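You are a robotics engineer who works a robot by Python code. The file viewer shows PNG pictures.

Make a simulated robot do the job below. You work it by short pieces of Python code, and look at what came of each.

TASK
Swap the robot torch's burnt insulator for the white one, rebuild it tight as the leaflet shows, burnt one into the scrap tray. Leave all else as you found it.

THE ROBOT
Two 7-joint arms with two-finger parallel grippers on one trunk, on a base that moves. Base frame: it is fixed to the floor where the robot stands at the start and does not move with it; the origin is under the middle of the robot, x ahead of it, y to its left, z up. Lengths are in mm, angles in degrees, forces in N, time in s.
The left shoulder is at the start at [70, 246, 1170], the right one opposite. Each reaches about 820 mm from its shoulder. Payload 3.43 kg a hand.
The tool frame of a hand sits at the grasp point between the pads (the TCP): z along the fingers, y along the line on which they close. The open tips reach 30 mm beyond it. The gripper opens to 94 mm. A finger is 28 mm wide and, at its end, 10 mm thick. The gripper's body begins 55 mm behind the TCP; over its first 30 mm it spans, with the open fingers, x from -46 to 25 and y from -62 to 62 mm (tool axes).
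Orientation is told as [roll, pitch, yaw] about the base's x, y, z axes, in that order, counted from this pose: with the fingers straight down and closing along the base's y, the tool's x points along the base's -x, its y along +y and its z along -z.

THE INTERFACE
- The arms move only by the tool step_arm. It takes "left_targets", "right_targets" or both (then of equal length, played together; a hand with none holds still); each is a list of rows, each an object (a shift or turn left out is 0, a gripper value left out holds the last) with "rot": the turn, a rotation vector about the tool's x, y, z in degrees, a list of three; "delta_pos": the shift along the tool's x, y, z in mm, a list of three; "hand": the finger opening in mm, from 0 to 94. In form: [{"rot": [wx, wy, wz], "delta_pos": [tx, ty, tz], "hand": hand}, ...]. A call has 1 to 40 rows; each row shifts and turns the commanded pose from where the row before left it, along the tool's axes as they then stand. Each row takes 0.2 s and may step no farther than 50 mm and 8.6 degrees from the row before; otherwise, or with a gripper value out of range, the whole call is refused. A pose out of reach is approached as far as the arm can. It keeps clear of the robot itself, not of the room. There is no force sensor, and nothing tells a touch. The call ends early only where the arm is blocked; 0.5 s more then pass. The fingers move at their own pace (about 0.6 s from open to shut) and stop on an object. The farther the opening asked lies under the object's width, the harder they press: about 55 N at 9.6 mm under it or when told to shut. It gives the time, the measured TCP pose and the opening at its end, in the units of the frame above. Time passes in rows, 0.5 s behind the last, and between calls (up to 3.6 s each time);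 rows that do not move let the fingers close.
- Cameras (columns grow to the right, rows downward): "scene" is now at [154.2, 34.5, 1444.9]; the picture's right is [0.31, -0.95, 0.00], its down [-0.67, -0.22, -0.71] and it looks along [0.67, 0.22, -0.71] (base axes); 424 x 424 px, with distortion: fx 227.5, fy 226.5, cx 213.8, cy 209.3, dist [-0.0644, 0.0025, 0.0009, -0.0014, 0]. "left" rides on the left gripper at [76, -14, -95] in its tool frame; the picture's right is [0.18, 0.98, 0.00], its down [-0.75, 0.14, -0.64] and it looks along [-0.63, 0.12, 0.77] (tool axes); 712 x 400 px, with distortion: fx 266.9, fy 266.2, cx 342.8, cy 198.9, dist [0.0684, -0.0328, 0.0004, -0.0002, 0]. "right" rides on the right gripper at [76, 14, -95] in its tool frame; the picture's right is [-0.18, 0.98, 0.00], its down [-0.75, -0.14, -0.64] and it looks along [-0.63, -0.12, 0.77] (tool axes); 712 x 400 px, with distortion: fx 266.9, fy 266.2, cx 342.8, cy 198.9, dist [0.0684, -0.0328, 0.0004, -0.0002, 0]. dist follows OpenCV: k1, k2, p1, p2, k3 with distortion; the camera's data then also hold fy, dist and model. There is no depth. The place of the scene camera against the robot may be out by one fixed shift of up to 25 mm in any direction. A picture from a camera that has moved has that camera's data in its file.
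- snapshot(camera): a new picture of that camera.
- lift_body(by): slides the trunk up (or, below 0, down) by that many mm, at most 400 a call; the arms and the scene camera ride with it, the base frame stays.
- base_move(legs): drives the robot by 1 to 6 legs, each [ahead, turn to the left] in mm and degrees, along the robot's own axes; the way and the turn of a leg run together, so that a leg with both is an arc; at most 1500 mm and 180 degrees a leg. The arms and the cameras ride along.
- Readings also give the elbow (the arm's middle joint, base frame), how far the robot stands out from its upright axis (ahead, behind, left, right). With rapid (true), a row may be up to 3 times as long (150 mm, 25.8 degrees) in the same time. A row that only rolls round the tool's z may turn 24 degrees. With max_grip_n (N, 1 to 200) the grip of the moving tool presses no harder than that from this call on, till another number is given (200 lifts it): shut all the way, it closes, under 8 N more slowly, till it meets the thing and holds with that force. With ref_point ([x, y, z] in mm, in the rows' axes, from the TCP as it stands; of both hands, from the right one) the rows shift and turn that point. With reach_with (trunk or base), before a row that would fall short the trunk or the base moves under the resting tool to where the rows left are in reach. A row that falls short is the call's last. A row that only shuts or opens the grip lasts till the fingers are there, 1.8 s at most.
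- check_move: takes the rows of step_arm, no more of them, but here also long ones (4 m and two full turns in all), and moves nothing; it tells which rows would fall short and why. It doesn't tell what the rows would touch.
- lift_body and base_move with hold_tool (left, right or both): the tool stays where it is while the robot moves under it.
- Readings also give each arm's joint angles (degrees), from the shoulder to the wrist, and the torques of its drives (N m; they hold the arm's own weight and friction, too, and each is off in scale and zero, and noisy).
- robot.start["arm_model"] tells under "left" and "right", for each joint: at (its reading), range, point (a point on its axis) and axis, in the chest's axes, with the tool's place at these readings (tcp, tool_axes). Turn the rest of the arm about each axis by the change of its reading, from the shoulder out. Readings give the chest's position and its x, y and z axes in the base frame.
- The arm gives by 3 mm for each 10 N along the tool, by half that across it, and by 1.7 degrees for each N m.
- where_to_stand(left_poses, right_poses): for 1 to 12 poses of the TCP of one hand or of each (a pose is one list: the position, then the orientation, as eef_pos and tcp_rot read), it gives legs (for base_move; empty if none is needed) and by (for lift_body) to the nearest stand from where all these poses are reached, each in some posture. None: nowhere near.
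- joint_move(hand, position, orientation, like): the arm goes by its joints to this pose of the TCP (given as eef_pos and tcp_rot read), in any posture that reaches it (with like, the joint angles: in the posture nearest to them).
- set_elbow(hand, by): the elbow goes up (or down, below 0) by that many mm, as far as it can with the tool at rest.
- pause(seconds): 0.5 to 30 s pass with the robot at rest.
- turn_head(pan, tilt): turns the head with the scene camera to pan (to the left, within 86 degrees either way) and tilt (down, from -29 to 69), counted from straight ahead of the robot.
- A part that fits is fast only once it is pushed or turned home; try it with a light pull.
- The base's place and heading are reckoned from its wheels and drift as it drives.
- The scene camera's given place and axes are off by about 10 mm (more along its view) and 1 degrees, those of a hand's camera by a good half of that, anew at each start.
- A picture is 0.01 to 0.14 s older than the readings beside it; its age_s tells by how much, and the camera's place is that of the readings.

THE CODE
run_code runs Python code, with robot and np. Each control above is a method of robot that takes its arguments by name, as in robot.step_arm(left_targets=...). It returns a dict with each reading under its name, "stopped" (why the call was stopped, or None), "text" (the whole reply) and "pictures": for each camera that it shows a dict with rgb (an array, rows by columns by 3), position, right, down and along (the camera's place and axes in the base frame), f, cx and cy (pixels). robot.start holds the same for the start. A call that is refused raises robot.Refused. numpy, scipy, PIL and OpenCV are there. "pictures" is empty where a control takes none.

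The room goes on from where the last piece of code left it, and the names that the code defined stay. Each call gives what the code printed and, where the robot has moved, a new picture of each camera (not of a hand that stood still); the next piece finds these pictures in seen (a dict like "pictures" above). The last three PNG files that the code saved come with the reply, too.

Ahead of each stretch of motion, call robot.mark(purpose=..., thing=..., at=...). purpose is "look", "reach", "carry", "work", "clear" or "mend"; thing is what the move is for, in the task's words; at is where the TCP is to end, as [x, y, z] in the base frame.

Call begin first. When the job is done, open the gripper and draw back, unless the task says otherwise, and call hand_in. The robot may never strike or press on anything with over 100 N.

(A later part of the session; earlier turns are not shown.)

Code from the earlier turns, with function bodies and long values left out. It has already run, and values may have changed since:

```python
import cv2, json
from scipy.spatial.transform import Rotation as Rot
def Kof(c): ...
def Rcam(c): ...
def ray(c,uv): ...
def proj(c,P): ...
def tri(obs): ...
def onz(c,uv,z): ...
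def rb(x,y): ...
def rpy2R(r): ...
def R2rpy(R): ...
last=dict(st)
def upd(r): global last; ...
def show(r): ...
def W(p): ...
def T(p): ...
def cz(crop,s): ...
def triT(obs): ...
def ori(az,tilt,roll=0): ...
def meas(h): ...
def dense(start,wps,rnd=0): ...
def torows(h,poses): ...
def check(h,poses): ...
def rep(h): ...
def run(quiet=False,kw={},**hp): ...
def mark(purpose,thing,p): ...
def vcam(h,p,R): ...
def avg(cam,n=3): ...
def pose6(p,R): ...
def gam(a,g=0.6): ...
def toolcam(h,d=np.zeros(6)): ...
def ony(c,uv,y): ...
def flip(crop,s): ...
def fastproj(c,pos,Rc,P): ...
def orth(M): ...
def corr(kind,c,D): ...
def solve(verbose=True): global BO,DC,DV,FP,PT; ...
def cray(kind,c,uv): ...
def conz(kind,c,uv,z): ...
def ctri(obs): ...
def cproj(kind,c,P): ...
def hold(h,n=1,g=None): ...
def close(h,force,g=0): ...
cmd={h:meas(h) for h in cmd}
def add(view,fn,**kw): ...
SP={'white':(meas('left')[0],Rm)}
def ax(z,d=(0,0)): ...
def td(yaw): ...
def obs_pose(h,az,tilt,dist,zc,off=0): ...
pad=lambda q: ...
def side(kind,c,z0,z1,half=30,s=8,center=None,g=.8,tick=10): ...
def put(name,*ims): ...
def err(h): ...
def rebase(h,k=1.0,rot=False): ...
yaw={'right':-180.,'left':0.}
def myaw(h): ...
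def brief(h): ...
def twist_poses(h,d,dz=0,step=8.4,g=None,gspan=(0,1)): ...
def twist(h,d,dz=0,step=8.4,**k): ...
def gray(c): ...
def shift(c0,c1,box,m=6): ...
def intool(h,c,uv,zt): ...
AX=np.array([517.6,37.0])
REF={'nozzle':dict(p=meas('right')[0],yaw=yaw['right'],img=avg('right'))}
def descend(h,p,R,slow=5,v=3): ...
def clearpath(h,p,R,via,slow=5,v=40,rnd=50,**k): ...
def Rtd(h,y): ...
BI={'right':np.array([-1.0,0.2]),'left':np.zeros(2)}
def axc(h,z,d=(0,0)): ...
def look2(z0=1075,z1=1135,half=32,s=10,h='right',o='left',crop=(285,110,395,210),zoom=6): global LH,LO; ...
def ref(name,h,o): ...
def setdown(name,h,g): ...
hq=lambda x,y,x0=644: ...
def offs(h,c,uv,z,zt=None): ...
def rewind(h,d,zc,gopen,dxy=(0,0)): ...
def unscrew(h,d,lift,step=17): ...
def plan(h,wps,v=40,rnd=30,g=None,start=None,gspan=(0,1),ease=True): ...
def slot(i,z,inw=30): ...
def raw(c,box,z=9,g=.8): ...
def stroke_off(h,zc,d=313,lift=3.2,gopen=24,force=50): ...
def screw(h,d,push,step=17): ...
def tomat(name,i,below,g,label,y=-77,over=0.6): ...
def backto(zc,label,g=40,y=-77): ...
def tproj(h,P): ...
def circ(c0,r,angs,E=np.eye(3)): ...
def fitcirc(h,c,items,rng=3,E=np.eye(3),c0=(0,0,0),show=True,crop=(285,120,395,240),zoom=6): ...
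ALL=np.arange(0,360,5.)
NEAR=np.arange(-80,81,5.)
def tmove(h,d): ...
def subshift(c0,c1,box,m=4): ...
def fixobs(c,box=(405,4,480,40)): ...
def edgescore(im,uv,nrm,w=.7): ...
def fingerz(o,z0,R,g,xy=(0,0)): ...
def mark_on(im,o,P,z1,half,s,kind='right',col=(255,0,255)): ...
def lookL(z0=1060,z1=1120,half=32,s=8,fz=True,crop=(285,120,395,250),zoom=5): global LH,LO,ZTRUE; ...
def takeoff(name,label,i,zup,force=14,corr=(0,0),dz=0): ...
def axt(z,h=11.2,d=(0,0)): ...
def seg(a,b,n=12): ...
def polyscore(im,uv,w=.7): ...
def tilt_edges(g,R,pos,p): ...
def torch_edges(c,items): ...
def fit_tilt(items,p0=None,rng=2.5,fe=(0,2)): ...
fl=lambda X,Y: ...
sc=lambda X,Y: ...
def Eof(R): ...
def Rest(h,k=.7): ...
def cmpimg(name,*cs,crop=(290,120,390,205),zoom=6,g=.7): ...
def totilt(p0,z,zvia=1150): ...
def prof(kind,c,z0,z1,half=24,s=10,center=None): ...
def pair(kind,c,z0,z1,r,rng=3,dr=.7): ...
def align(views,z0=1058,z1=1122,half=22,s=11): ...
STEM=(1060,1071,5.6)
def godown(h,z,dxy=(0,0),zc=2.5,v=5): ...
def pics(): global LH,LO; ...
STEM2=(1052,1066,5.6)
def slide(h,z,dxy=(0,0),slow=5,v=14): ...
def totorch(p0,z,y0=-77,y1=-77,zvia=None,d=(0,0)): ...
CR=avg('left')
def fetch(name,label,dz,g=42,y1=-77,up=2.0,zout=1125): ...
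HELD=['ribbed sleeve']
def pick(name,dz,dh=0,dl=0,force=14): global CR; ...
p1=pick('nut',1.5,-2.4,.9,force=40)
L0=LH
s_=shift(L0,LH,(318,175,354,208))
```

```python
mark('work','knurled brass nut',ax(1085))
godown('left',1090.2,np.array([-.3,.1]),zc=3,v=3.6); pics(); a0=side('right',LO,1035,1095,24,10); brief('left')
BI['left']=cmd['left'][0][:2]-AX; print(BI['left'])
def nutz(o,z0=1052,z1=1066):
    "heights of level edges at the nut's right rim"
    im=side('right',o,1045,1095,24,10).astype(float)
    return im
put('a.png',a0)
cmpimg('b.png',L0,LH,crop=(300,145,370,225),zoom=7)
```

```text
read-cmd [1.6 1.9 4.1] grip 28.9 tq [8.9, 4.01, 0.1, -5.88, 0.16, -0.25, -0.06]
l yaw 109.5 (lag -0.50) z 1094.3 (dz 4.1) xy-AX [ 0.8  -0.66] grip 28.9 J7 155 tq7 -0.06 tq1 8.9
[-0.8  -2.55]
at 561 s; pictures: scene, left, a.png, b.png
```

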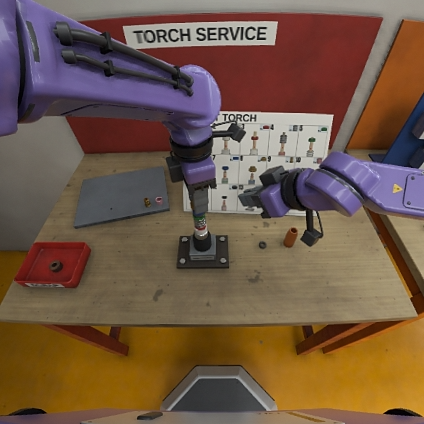

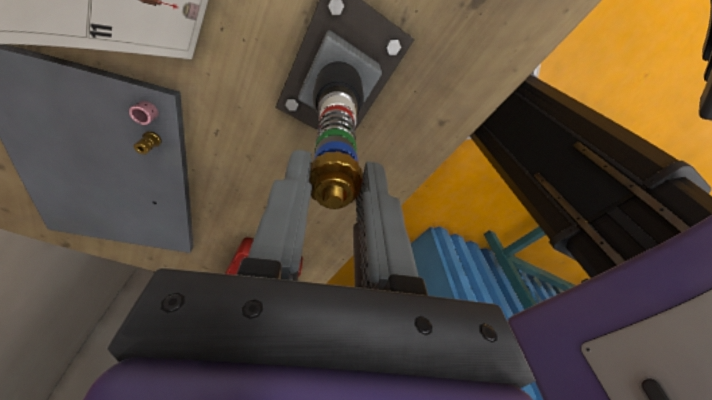

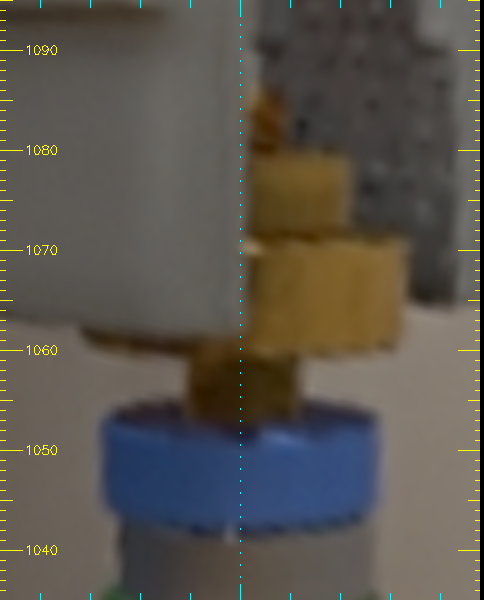

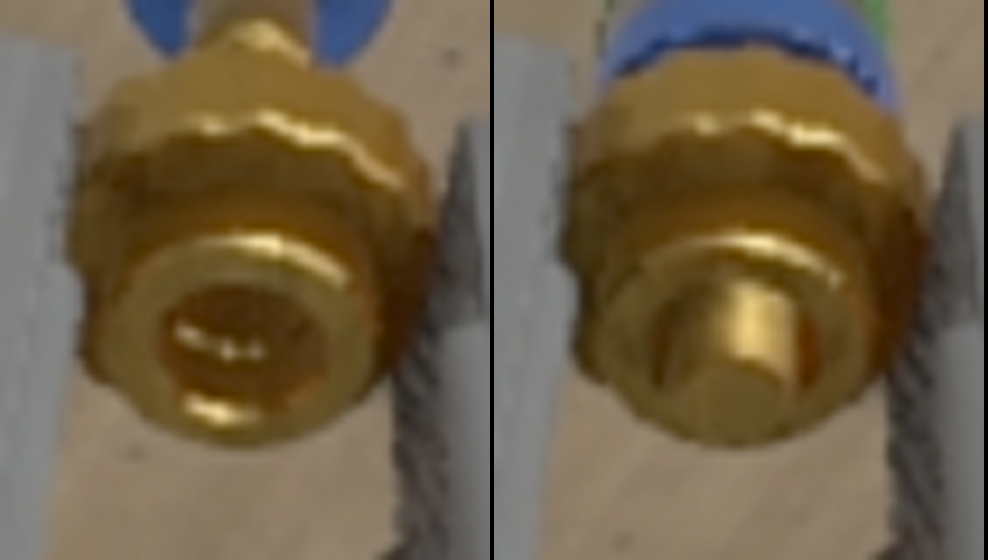

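```python
def screw2(h,d,feed,step=17,dxy=(0,0),kw={}):
    "clockwise by d, feeding down"
    p,R=cmd[h]; p1=p+[dxy[0]*.3,dxy[1]*.3,-feed]; ps=[(p1,R@Rot.from_euler('z',8,degrees=True).as_matrix(),None)]
    n=int(np.ceil((d-8)/step))
    ps+=[(p1,R@Rot.from_euler('z',8+(d-8)*i/n,degrees=True).as_matrix(),None) for i in range(1,n+1)]
    r=run(quiet=True,kw=kw,**{h:ps}); yaw[h]-=d; brief(h); return r
screw2('left',390,0.8,dxy=(0,2)); pics()
put('a.png',a0,side('right',LO,1035,1095,24,10))
cmpimg('b.png',L0,LH,crop=(300,145,370,225),zoom=7)
```

```text
l yaw -280.3 (lag -0.30) z 1091.6 (dz 2.2) xy-AX [ 0.58 -2.19] grip 28.9 J7 -157 tq7 -0.13 tq1 12.1
at 566 s; pictures: scene, left, a.png, b.png
```

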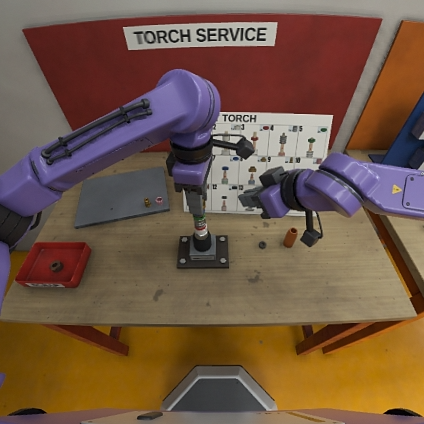

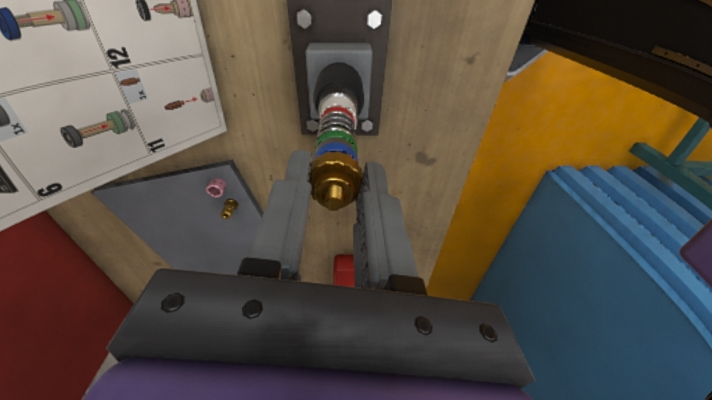

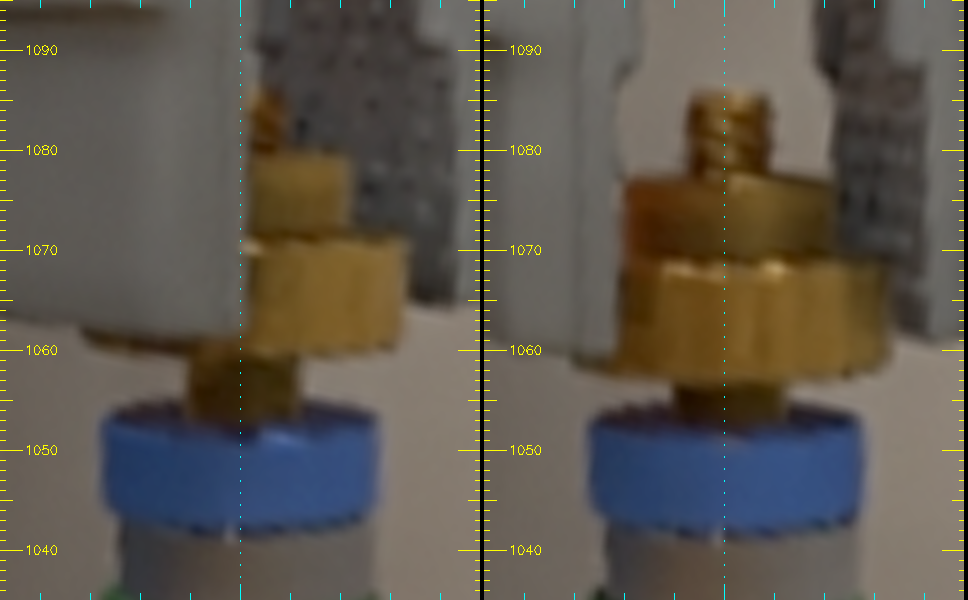

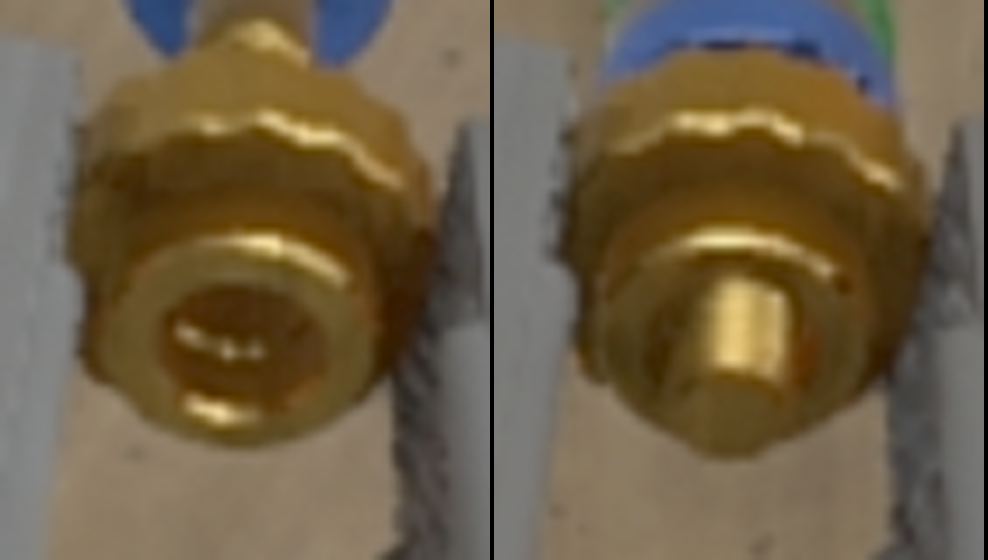

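```python
def regrip(h,d,gopen,force,dz=0):
    p,R=cmd[h]
    run(quiet=True,**{h:[(p,R,gopen)]})
    twist(h,d,dz,step=23.5)
    run(quiet=True,kw=dict(max_grip_n=force),**{h:hold(h,1,0)}); brief(h)
ims=[]
for k in range(2):
    regrip('left',390,41,45,dz=-.2)
    screw2('left',390,1.5); pics(); ims.append(side('right',LO,1035,1095,24,10))
    if abs(myaw('left')-yaw['left']+.5)>.8: break
put('a.png',*ims)
cmpimg('b.png',L0,LH,crop=(300,145,370,225),zoom=7)
```

```text
l yaw 109.3 (lag -0.70) z 1090.9 (dz 1.7) xy-AX [ 1.78 -1.94] grip 40.8 J7 155 tq7 -0.02 tq1 10.5
l yaw 109.4 (lag -0.60) z 1090.8 (dz 1.6) xy-AX [ 1.53 -2.27] grip 30.7 J7 155 tq7 -0.06 tq1 9.8
l yaw -280.7 (lag -0.70) z 1089.9 (dz 2.2) xy-AX [ 1.31 -2.28] grip 30.9 J7 -158 tq7 -0.11 tq1 12.7
l yaw 109.3 (lag -0.70) z 1091.0 (dz 3.5) xy-AX [-0.37 -0.6 ] grip 40.6 J7 155 tq7 -0.05 tq1 10.4
l yaw 109.3 (lag -0.70) z 1091.0 (dz 3.5) xy-AX [-0.19 -0.68] grip 30.7 J7 155 tq7 -0.07 tq1 10.1
l yaw -280.4 (lag -0.40) z 1088.3 (dz 2.3) xy-AX [ 0.16 -1.15] grip 30.6 J7 -157 tq7 -0.12 tq1 13.0
at 587 s; pictures: scene, left, a.png, b.png
```

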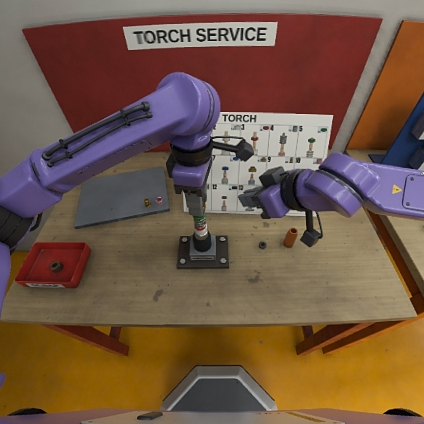

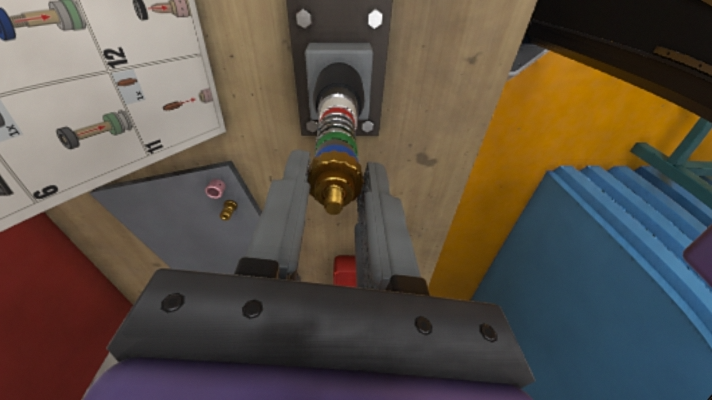

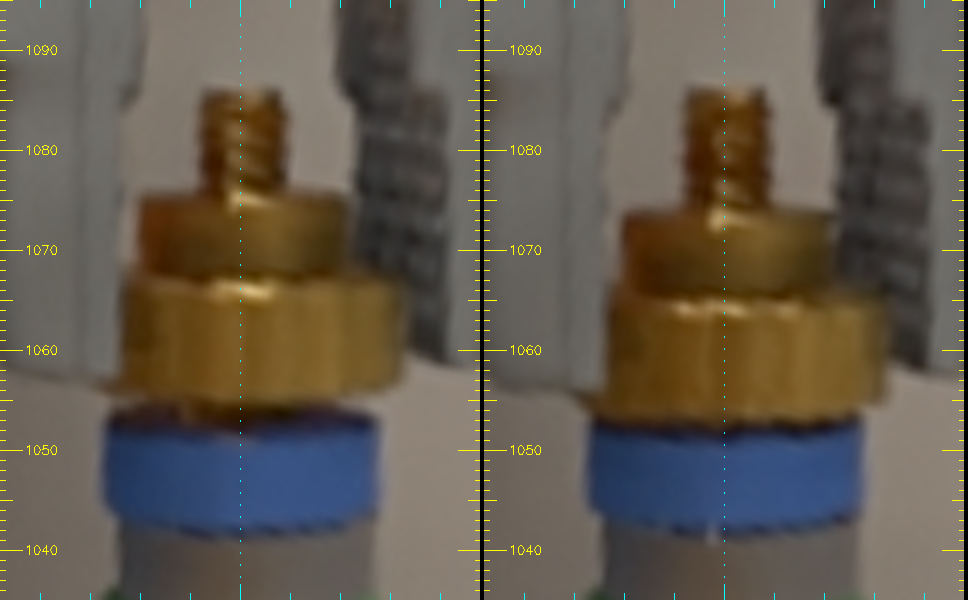

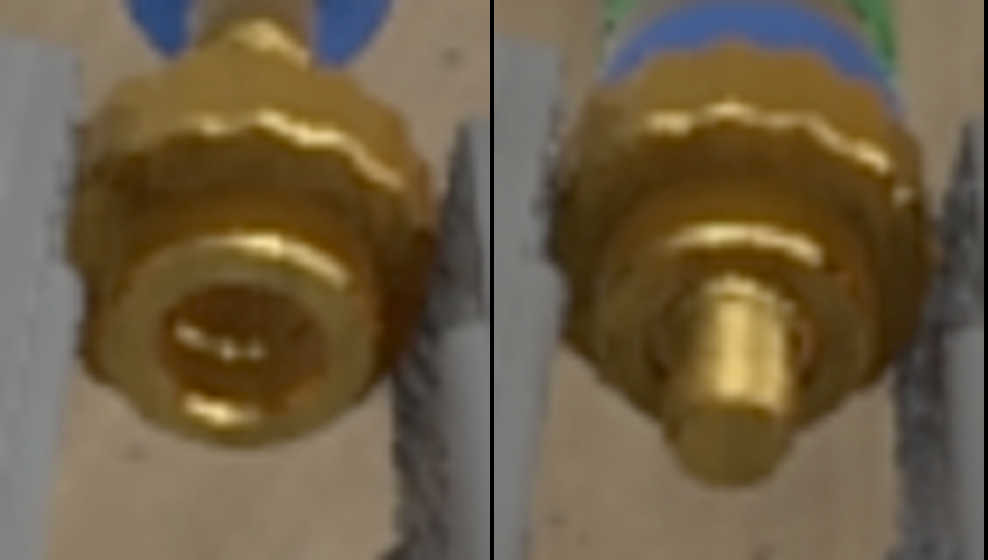

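```python
def tq7(h): return last[h+'_joint torques'][6]
def tighten(h,dmax,step,lim,pitch,lag0=-.5,laglim=1.5):
    done=0
    while done<dmax:
        twist(h,-step,-pitch*step/360 if step>20 else 0,step=8.4 if step<30 else 17); done+=step
        if abs(tq7(h)+.06)>lim or myaw(h)-yaw[h]-lag0>laglim: break
    return done
regrip('left',390,41,200,dz=-.3); N0=avg('left')
screw2('left',120,0.6)
if abs(tq7('left')+.06)<.4: print(tighten('left',260,24,.6,0))
pics(); put('a.png',side('right',LO,1035,1095,24,10)); cmpimg('b.png',N0,LH,crop=(300,145,370,225),zoom=7)
```

```text
l yaw 109.2 (lag -0.80) z 1087.7 (dz 2.0) xy-AX [ 2.71 -1.03] grip 40.3 J7 154 tq7 -0.05 tq1 10.4
l yaw 109.3 (lag -0.70) z 1088.0 (dz 2.3) xy-AX [ 2.41 -0.69] grip 28.8 J7 154 tq7 -0.07 tq1 10.5
l yaw -10.9 (lag -0.90) z 1086.3 (dz 1.2) xy-AX [-0.58 -0.07] grip 28.8 J7 64 tq7 -0.10 tq1 11.4
l yaw -34.7 (lag -0.70) z 1086.2 (dz 1.1) xy-AX [-0.43  0.29] grip 28.8 J7 45 tq7 -0.14 tq1 11.5
l yaw -58.6 (lag -0.60) z 1086.6 (dz 1.5) xy-AX [ 0.85 -0.03] grip 28.8 J7 26 tq7 -0.12 tq1 11.4
l yaw -82.6 (lag -0.60) z 1086.5 (dz 1.4) xy-AX [1.33 0.09] grip 28.8 J7 7 tq7 -0.12 tq1 12.4
l yaw -106.6 (lag -0.60) z 1087.4 (dz 2.3) xy-AX [0.98 0.79] grip 28.8 J7 -12 tq7 -0.11 tq1 12.7
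l yaw -131.1 (lag -1.10) z 1087.3 (dz 2.2) xy-AX [1.4 0.5] grip 28.8 J7 -32 tq7 -0.10 tq1 12.1
l yaw -154.7 (lag -0.70) z 1085.4 (dz 0.3) xy-AX [ 0.86 -0.25] grip 28.8 J7 -52 tq7 -0.13 tq1 12.3
l yaw -178.7 (lag -0.70) z 1085.3 (dz 0.2) xy-AX [ 0.98 -0.74] grip 28.8 J7 -73 tq7 -0.05 tq1 13.1
l yaw -201.2 (lag 0.80) z 1086.3 (dz 1.2) xy-AX [ 0.95 -1.59] grip 28.8 J7 -92 tq7 -0.71 tq1 14.0
192
at 605 s; pictures: scene, left, a.png, b.png
```

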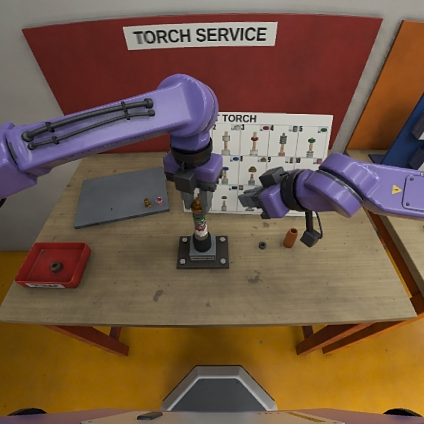

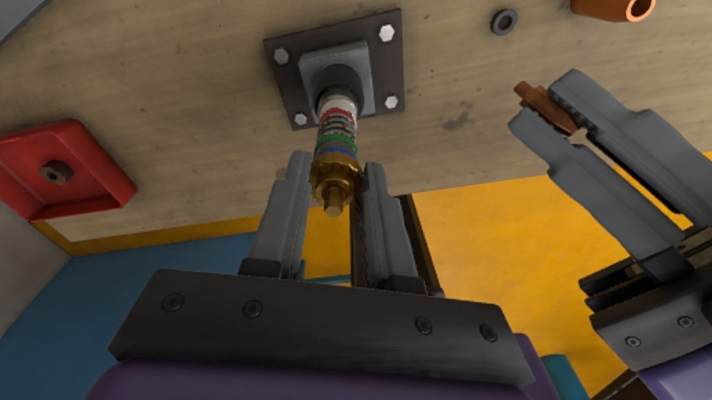

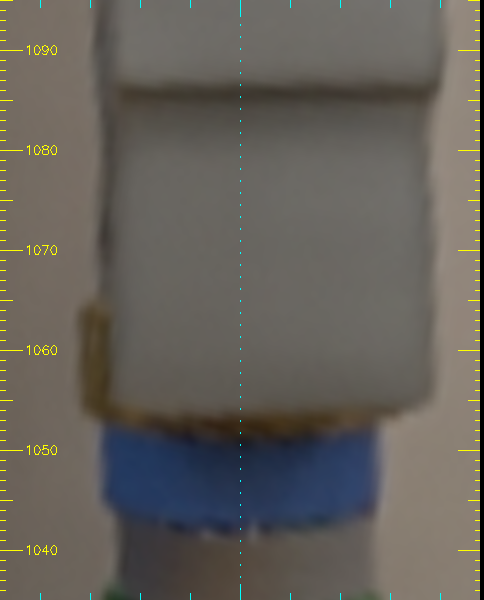

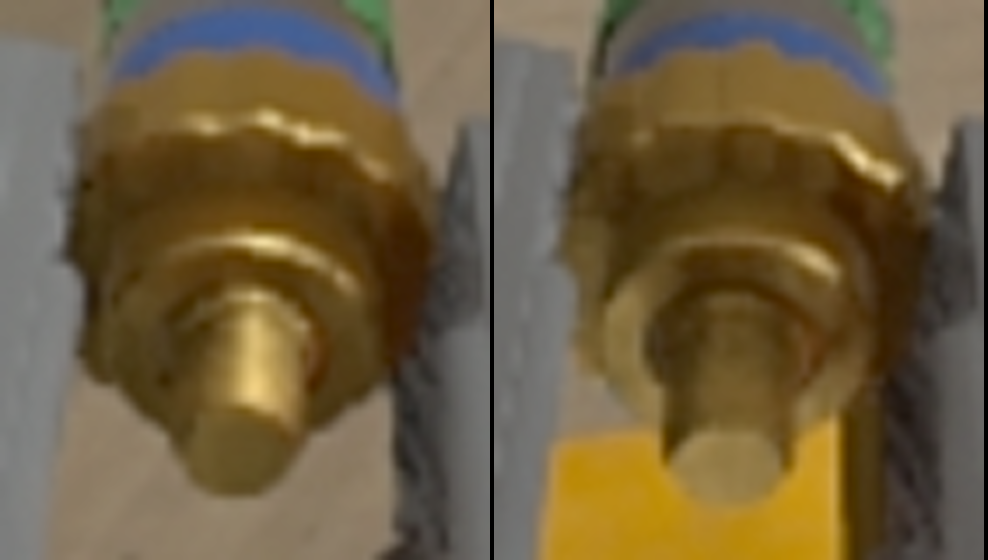

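```python
N1=LH
twist('left',-12,0,step=6); pics()
def topview(h,c,z,half=20,s=10,center=None,g=.7):
    A=AX if center is None else center
    xs=(np.arange(int(2*half*s))+.5)/s-half; X,Y=np.meshgrid(xs,-xs)
    uv=cproj(h,c,np.stack([A[0]+X,A[1]+Y,0*X+z],-1).reshape(-1,3)).reshape(*X.shape,2).astype(np.float32)
    return cv2.remap(gam(c['rgb'],g),uv[...,0],uv[...,1],cv2.INTER_CUBIC)
put('a.png',*[topview('left',c,1064.5,22,12) for c in (N1,LH)]); cmpimg('b.png',N0,N1,LH,crop=(300,145,370,225),zoom=7)
```

```text
l yaw -213.5 (lag 0.50) z 1086.8 (dz 1.7) xy-AX [ 0.45 -1.49] grip 30.4 J7 -102 tq7 -0.72 tq1 13.7
at 606 s; pictures: scene, left, a.png, b.png
```

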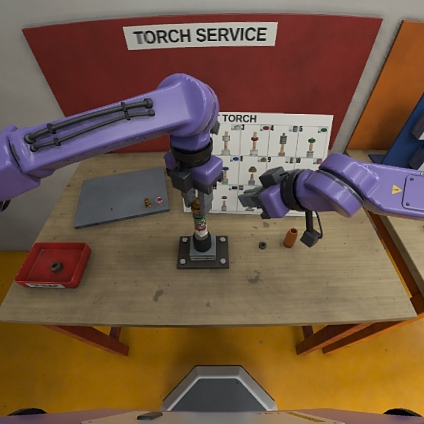

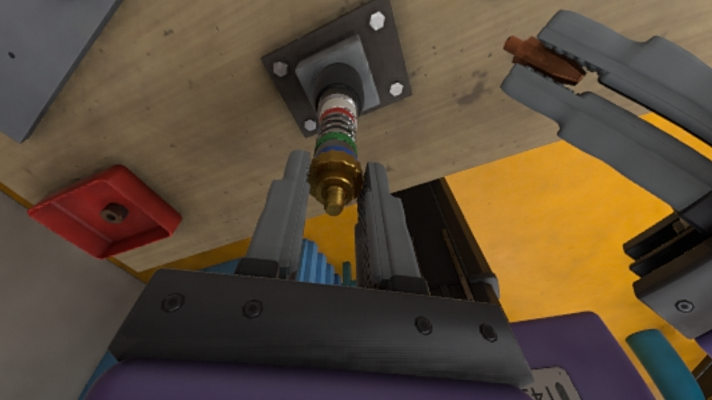

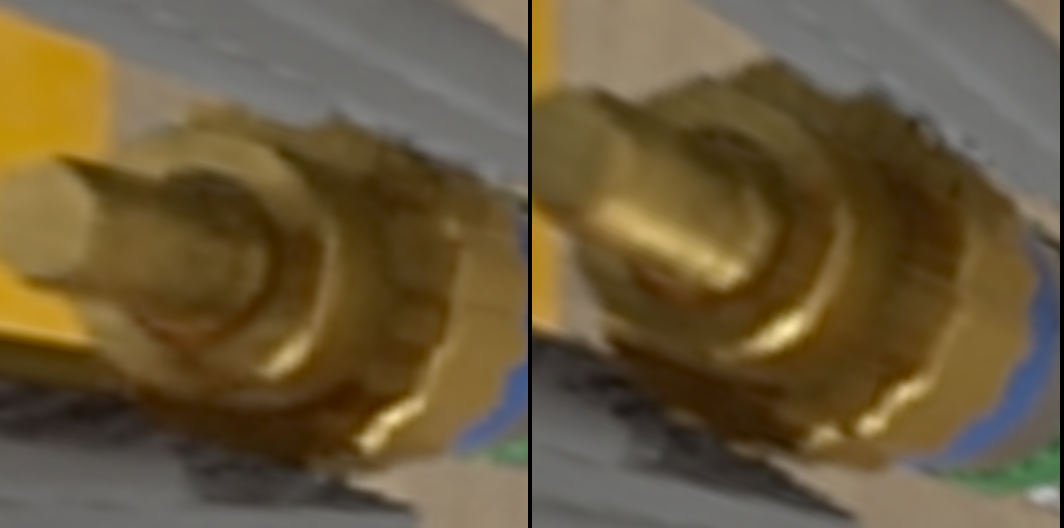

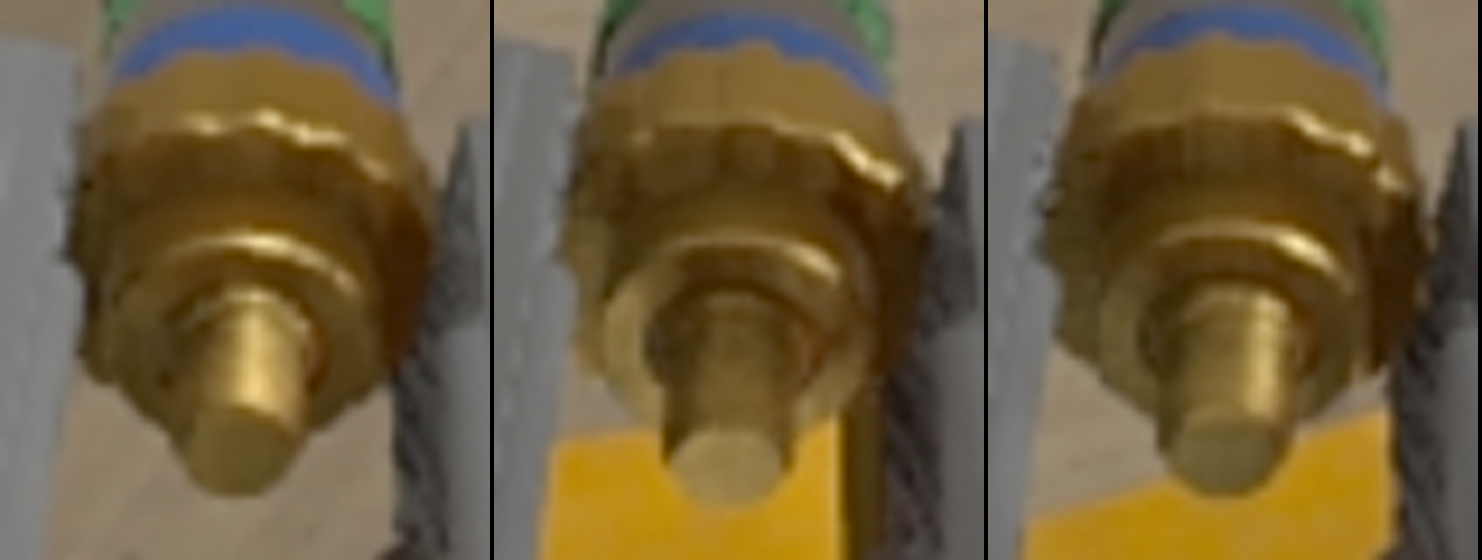

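```python
def fetch(name,label,dz,g=42,y1=-77,up=2.0,zout=1125,g2=None,d=(0,0)):
    "seat by dz, open, and go to the next part"
    p0=cmd['left'][0]+[0,0,-dz]; R=cmd['left'][1]; y0=yaw['left']
    if dz: run(quiet=True,left=[(p0,R,None)])
    mark('clear',HELD[0],p0+[0,0,60])
    run(quiet=True,left=hold('left',1,g))
    pV=SP[name]['cmd']+[d[0],d[1],0]; f=lambda t: td(y0+(y1-y0)*t)
    ps=plan('left',[(np.array([p0[0],p0[1],zout]),f(0)),(p0*[.55,.55,0]+pV*[.45,.45,0]+[0,0,zout-25],f(.45)),(pV+[0,0,80],f(1)),(pV+[0,0,15],f(1))],v=44,rnd=40,g=g2,gspan=(.4,1))+descend('left',pV+[0,0,up],f(1),15-up,v=6.6)
    t=robot.check_move(left_targets=torows('left',ps))['text']
    if 'every row' not in t: print(t); return
    mark('reach',label,pV); HELD[0]=label
    run(left=ps); yaw['left']=y1; pics()
    put('a.png',side('right',LO,965,1114,25,6))
    cmpimg('c.png',SP[name]['img'],SP[name]['img_open'],LH,crop=(285,120,395,220),zoom=4); print(SP[name]['meas_open'],SP[name]['cmd'])
fetch('holder','tip holder',0,g=42,y1=-77,up=1.5,zout=1135,g2=32)
put('b.png',side('right',LO,1035,1095,24,10))
```

```text
left t 613.1 pos [687.774 222.725 914.5  ] err [ 4.696 -2.313  1.3  ] roterr [ 0.403 -0.397  0.901] grip 31.5 q [99.8, 25.4, 58.0, 59.0, -42.1, -85.1, -26.0] tq [15.38, -1.21, 8.82, -3.17, -0.08, -0.01, -0.09]
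[686.652 221.353 911.8  ] [683.078 225.038 911.7  ]
at 613 s; pictures: scene, left, a.png, c.png, b.png
```

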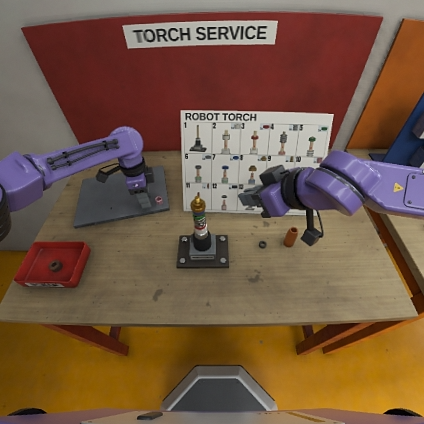

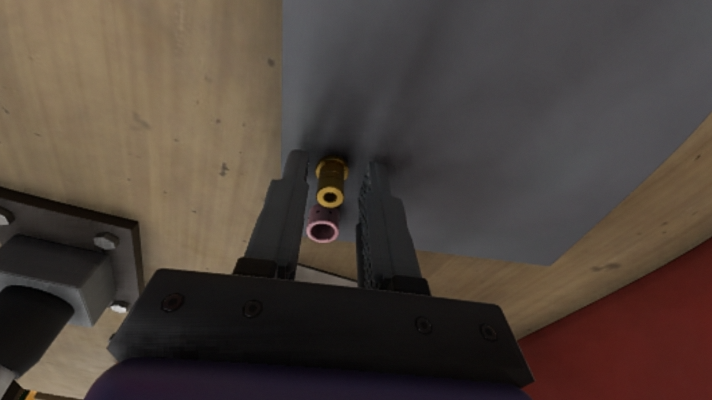

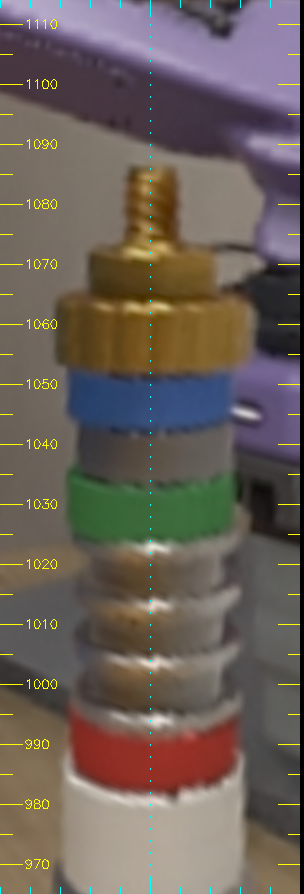

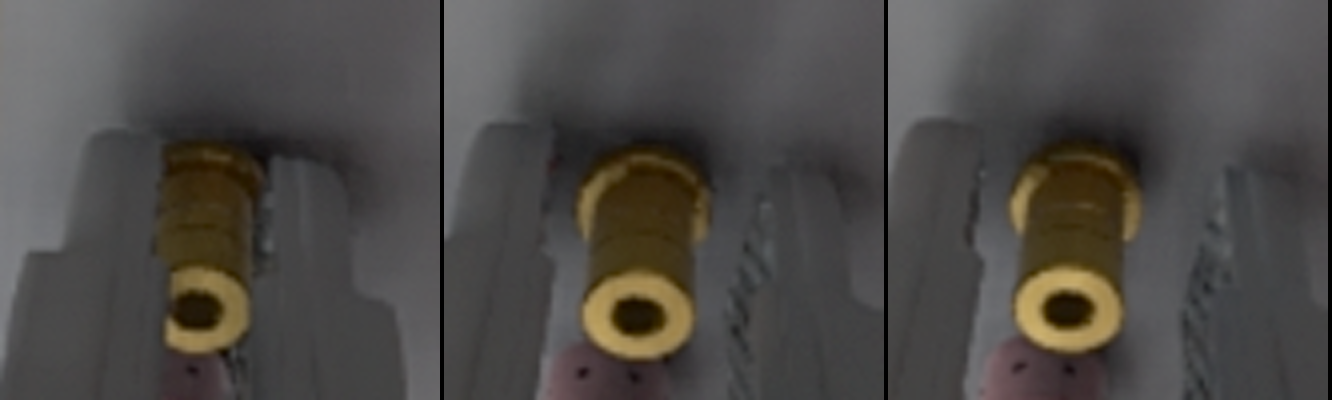

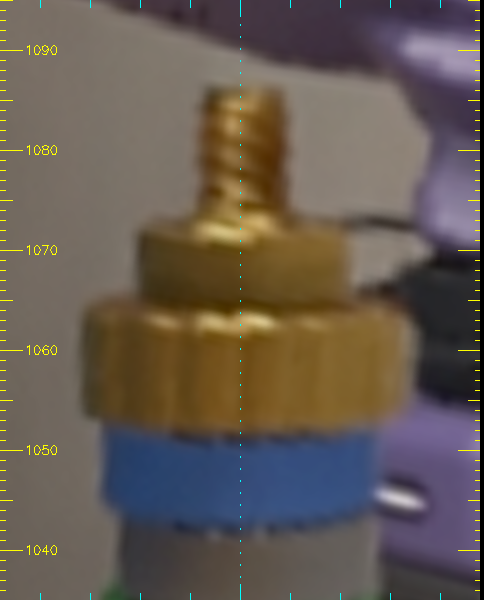

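```python
p1=pick('holder',1.5,.3,-1.8,force=45)
mark('carry','tip holder',ax(1117))
BI['left']=np.array([-.6,-1.8])
if 13<last['left_grip_width']<16:
    ps=totorch(p1,1127.5,-77,110)
    t=robot.check_move(left_targets=torows('left',ps))['text']; print(t[:300],len(ps))
    if 'every row' in t:
        run(left=ps); yaw['left']=110; pics()
        m=align([('right',LO,(1076,1084,4.2),(1090.5,1094,10)),('left',LH,(1068,1075,10.5),(1114,1120,7.2))],z0=1045,z1=1135,s=9)
        cmpimg('b.png',REF['holder']['up'],CR,LH,crop=(285,110,395,220),zoom=4)
```

```text
l yaw -77.9 (lag -0.90) z 913.1 (dz 1.4) xy-AX [167.73 186.87] grip 13.7 J7 -25 tq7 -0.04 tq1 15.6
every row is in reach 33
left t 621.7 pos [ 520.776   36.316 1129.2  ] err [3.776 1.116 1.7  ] roterr [-0.099 -0.101  0.7  ] grip 13.7 q [158.8, -6.6, 28.9, 92.0, 17.2, -78.6, 162.9] tq [9.71, 4.08, 1.09, -6.97, -0.04, -0.01, -0.11]
right fixed 0.30 (r 4.20) part 0.35 (r 9.75) -> move -0.05 along [ 0.89 -0.45]
left fixed -2.80 (r 11.20) part -2.75 (r 7.75) -> move -0.05 along [0.88 0.47]
move [-0.06 -0.  ]
at 622 s; pictures: scene, left, a.png, b.png
```

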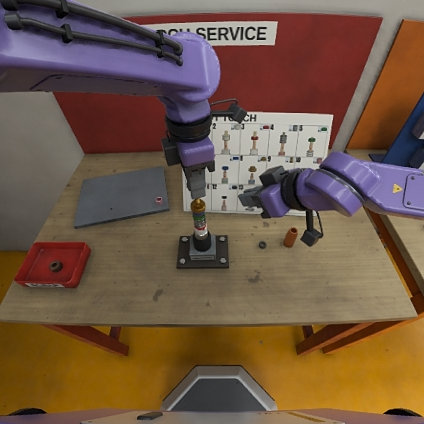

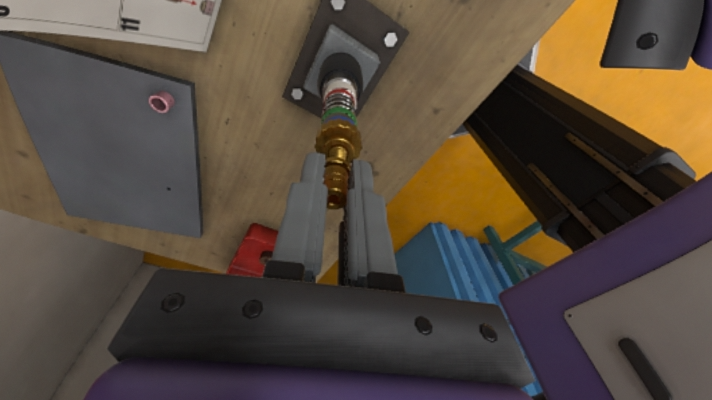

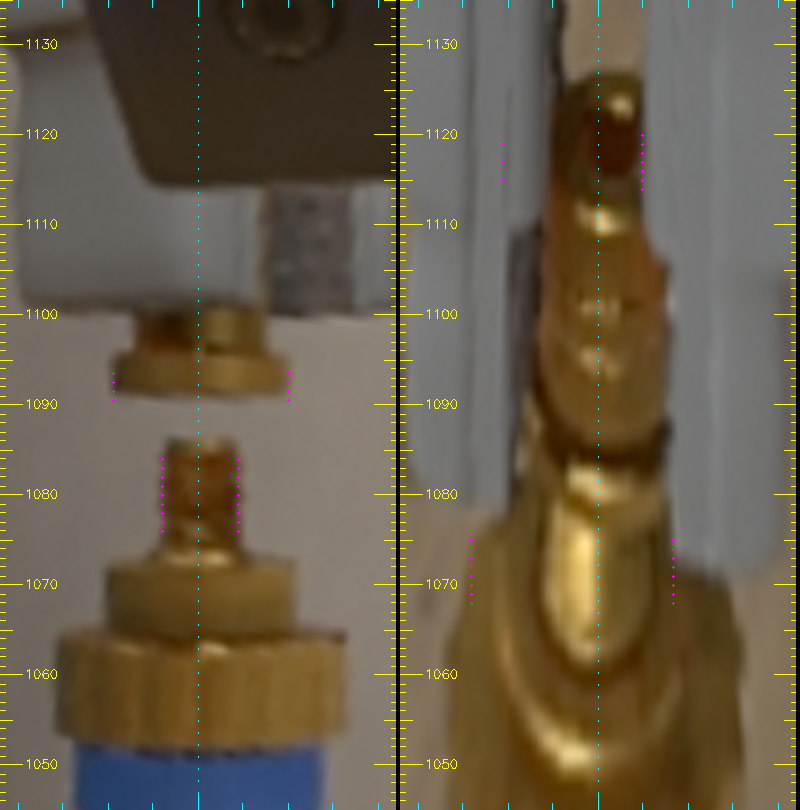

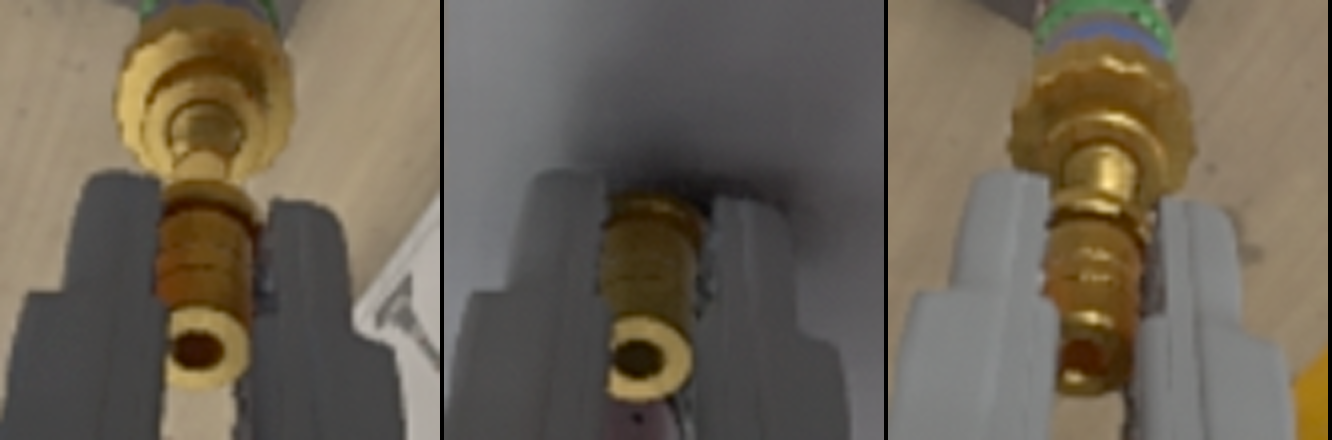

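```python
E=Rest('left').T@np.diag([1,1,1.]); Rr=Rest('left')
# tool-aligned frame but with true vertical
ez=Rr.T@np.array([0,0,-1.]); ex=np.array([1,0,0.]); ex-=ez*(ex@ez); ex/=np.linalg.norm(ex); Ev=np.stack([ex,np.cross(ez,ex),ez],1)
zt=1129.8
d1,v1=fitcirc('left',LH,[(zt-1064.5,15.6,np.arange(-110,111,4.)),(zt-1072.6,10.2,NEAR),(zt-1073.3,5.7,NEAR)],E=Ev,crop=(305,110,375,215),zoom=8)
d2,v2=fitcirc('left',LH,[(zt-1119,7.0,np.arange(-30,215,5.)),(zt-1119,3.0,ALL),(zt-1091,9.7,np.arange(-35,50,4.)),(zt-1095.5,7.3,np.arange(-60,61,5.))],E=Ev,crop=(305,110,375,215),zoom=8)
print(d1,d2,'move',tmove('left',d1-d2),'lateral',(d1-d2)); put('a.png',v1,v2,cv2.resize(gam(LH['rgb'],.7)[110:215,305:375],None,fx=8,fy=8,interpolation=cv2.INTER_CUBIC))
```

```text
[-1.   1.6] [-2.1 -0.3] move [-1.409 -1.684] lateral [1.1 1.9]
at 622 s; pictures: a.png
```

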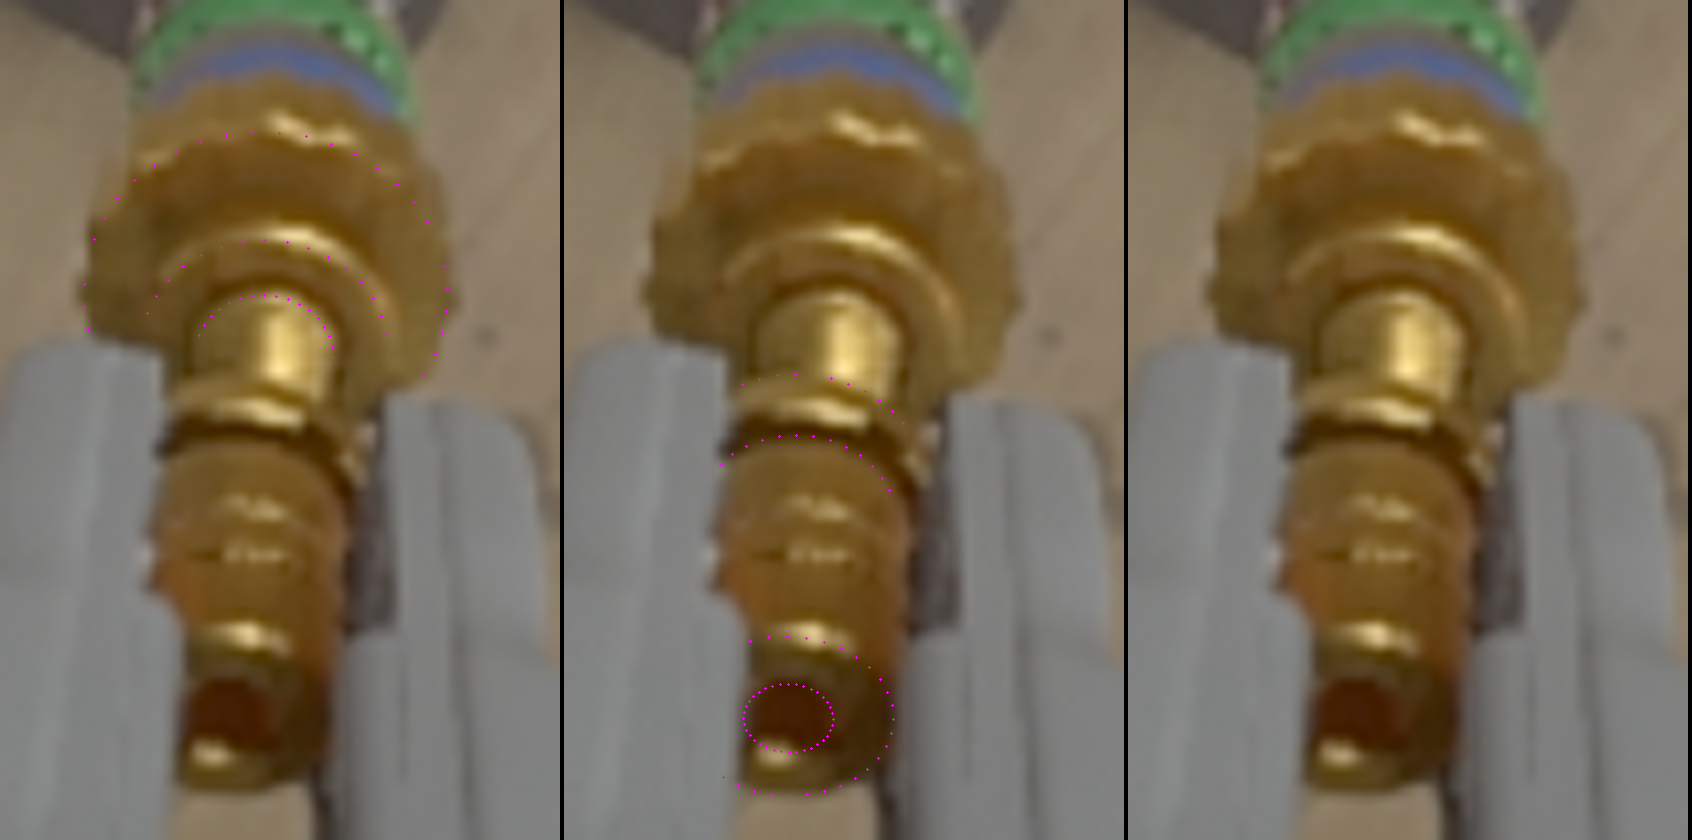

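```python
L0=LH
def holderfit(dz=0):
    global zt
    ZT_,P=fingerz(LO,cmd['left'][0][2]+2,cmd['left'][1],last['left_grip_width']); zt=ZT_
    Rr=Rest('left'); ez=Rr.T@np.array([0,0,-1.]); ex=np.array([1,0,0.]); ex-=ez*(ex@ez); ex/=np.linalg.norm(ex); Ev=np.stack([ex,np.cross(ez,ex),ez],1)
    d1,v1=fitcirc('left',LH,[(zt-1064.5,15.6,np.arange(-100,101,4.)),(zt-1072.6,10.2,np.arange(-70,71,4.))],E=Ev,c0=Ev@[-1.5,0,0],crop=(305,110,375,215),zoom=8); d1=d1+[-1.5,0]
    print('true z',zt,'nut in tool',d1,'move',tmove('left',d1-d2)); put('b.png',v1); return d1
godown('left',1123.8,np.array([-1.2,-1.95]),zc=3.7); pics()
align([('right',LO,(1076,1084,4.2),(1087.5,1090.5,9.8))],z0=1055,z1=1110,s=12); holderfit()
```

```text
read-cmd [2.9 0.4 2.5] grip 13.7 tq [10.49, 4.08, 1.27, -6.76, 0.0, -0.02, -0.05]
right fixed 0.30 (r 4.20) part -0.45 (r 9.55) -> move 0.75 along [ 0.89 -0.45]
true z 1126.199999999996 nut in tool [-0.9 -0.7] move [ 0.786 -0.991]
at 622 s; pictures: scene, left, a.png, b.png
```

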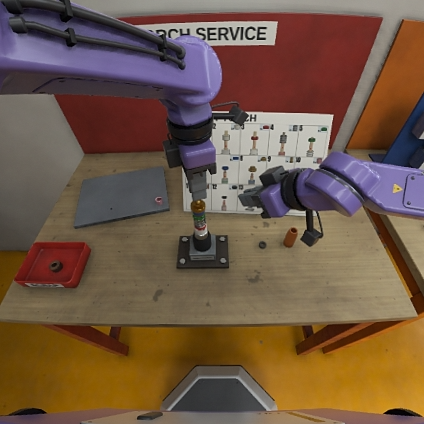

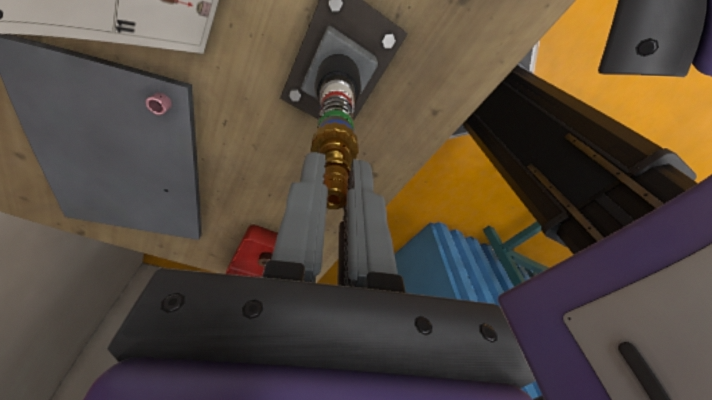

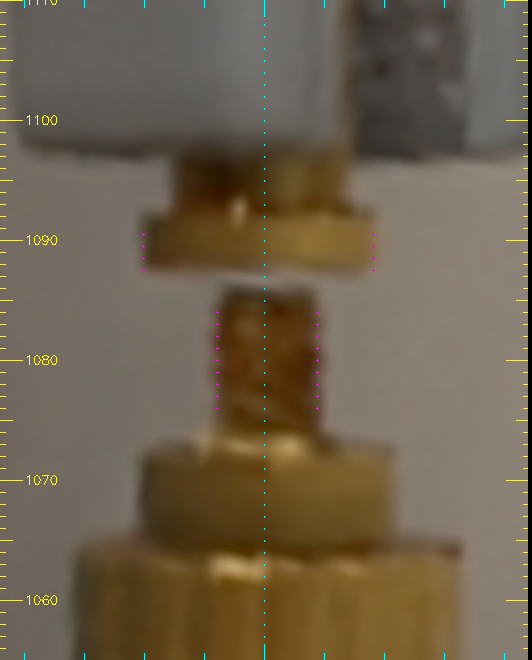

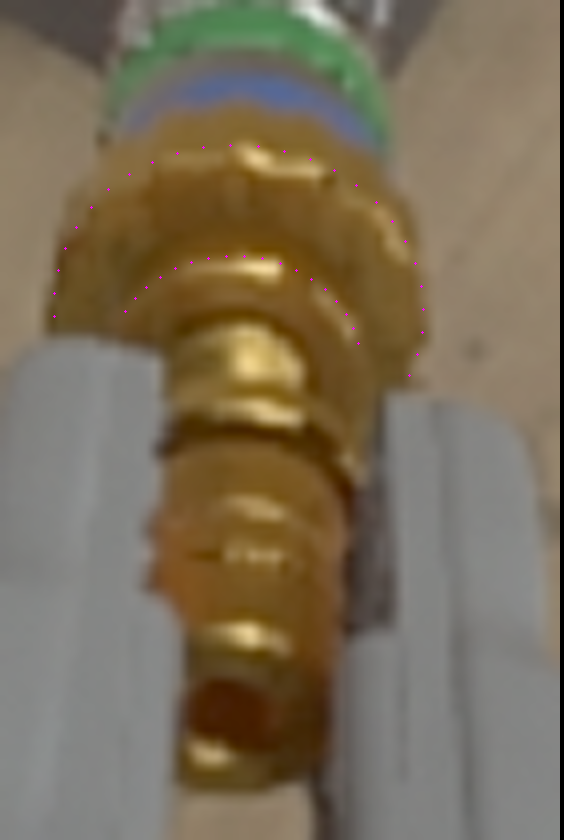

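```python
godown('left',1119.0,np.array([.6,-.65]),zc=.5,v=2.2); pics()
align([('right',LO,(1075,1080,4.2),(1083,1086,9.8))],z0=1055,z1=1110,s=12); holderfit(); print(shift(L0,LH,(328,170,346,208)))
```

```text
read-cmd [1.6 0.9 0.8] grip 13.6 tq [9.49, 4.8, 1.9, -6.64, 0.32, -0.12, -0.08]
right fixed 0.30 (r 4.20) part -0.05 (r 9.75) -> move 0.35 along [ 0.89 -0.45]
true z 1120.8999999999965 nut in tool [-2.8 -0.5] move [-0.051  0.726]
(0.125, -0.125, 0.96)
at 623 s; pictures: scene, left, a.png, b.png
```

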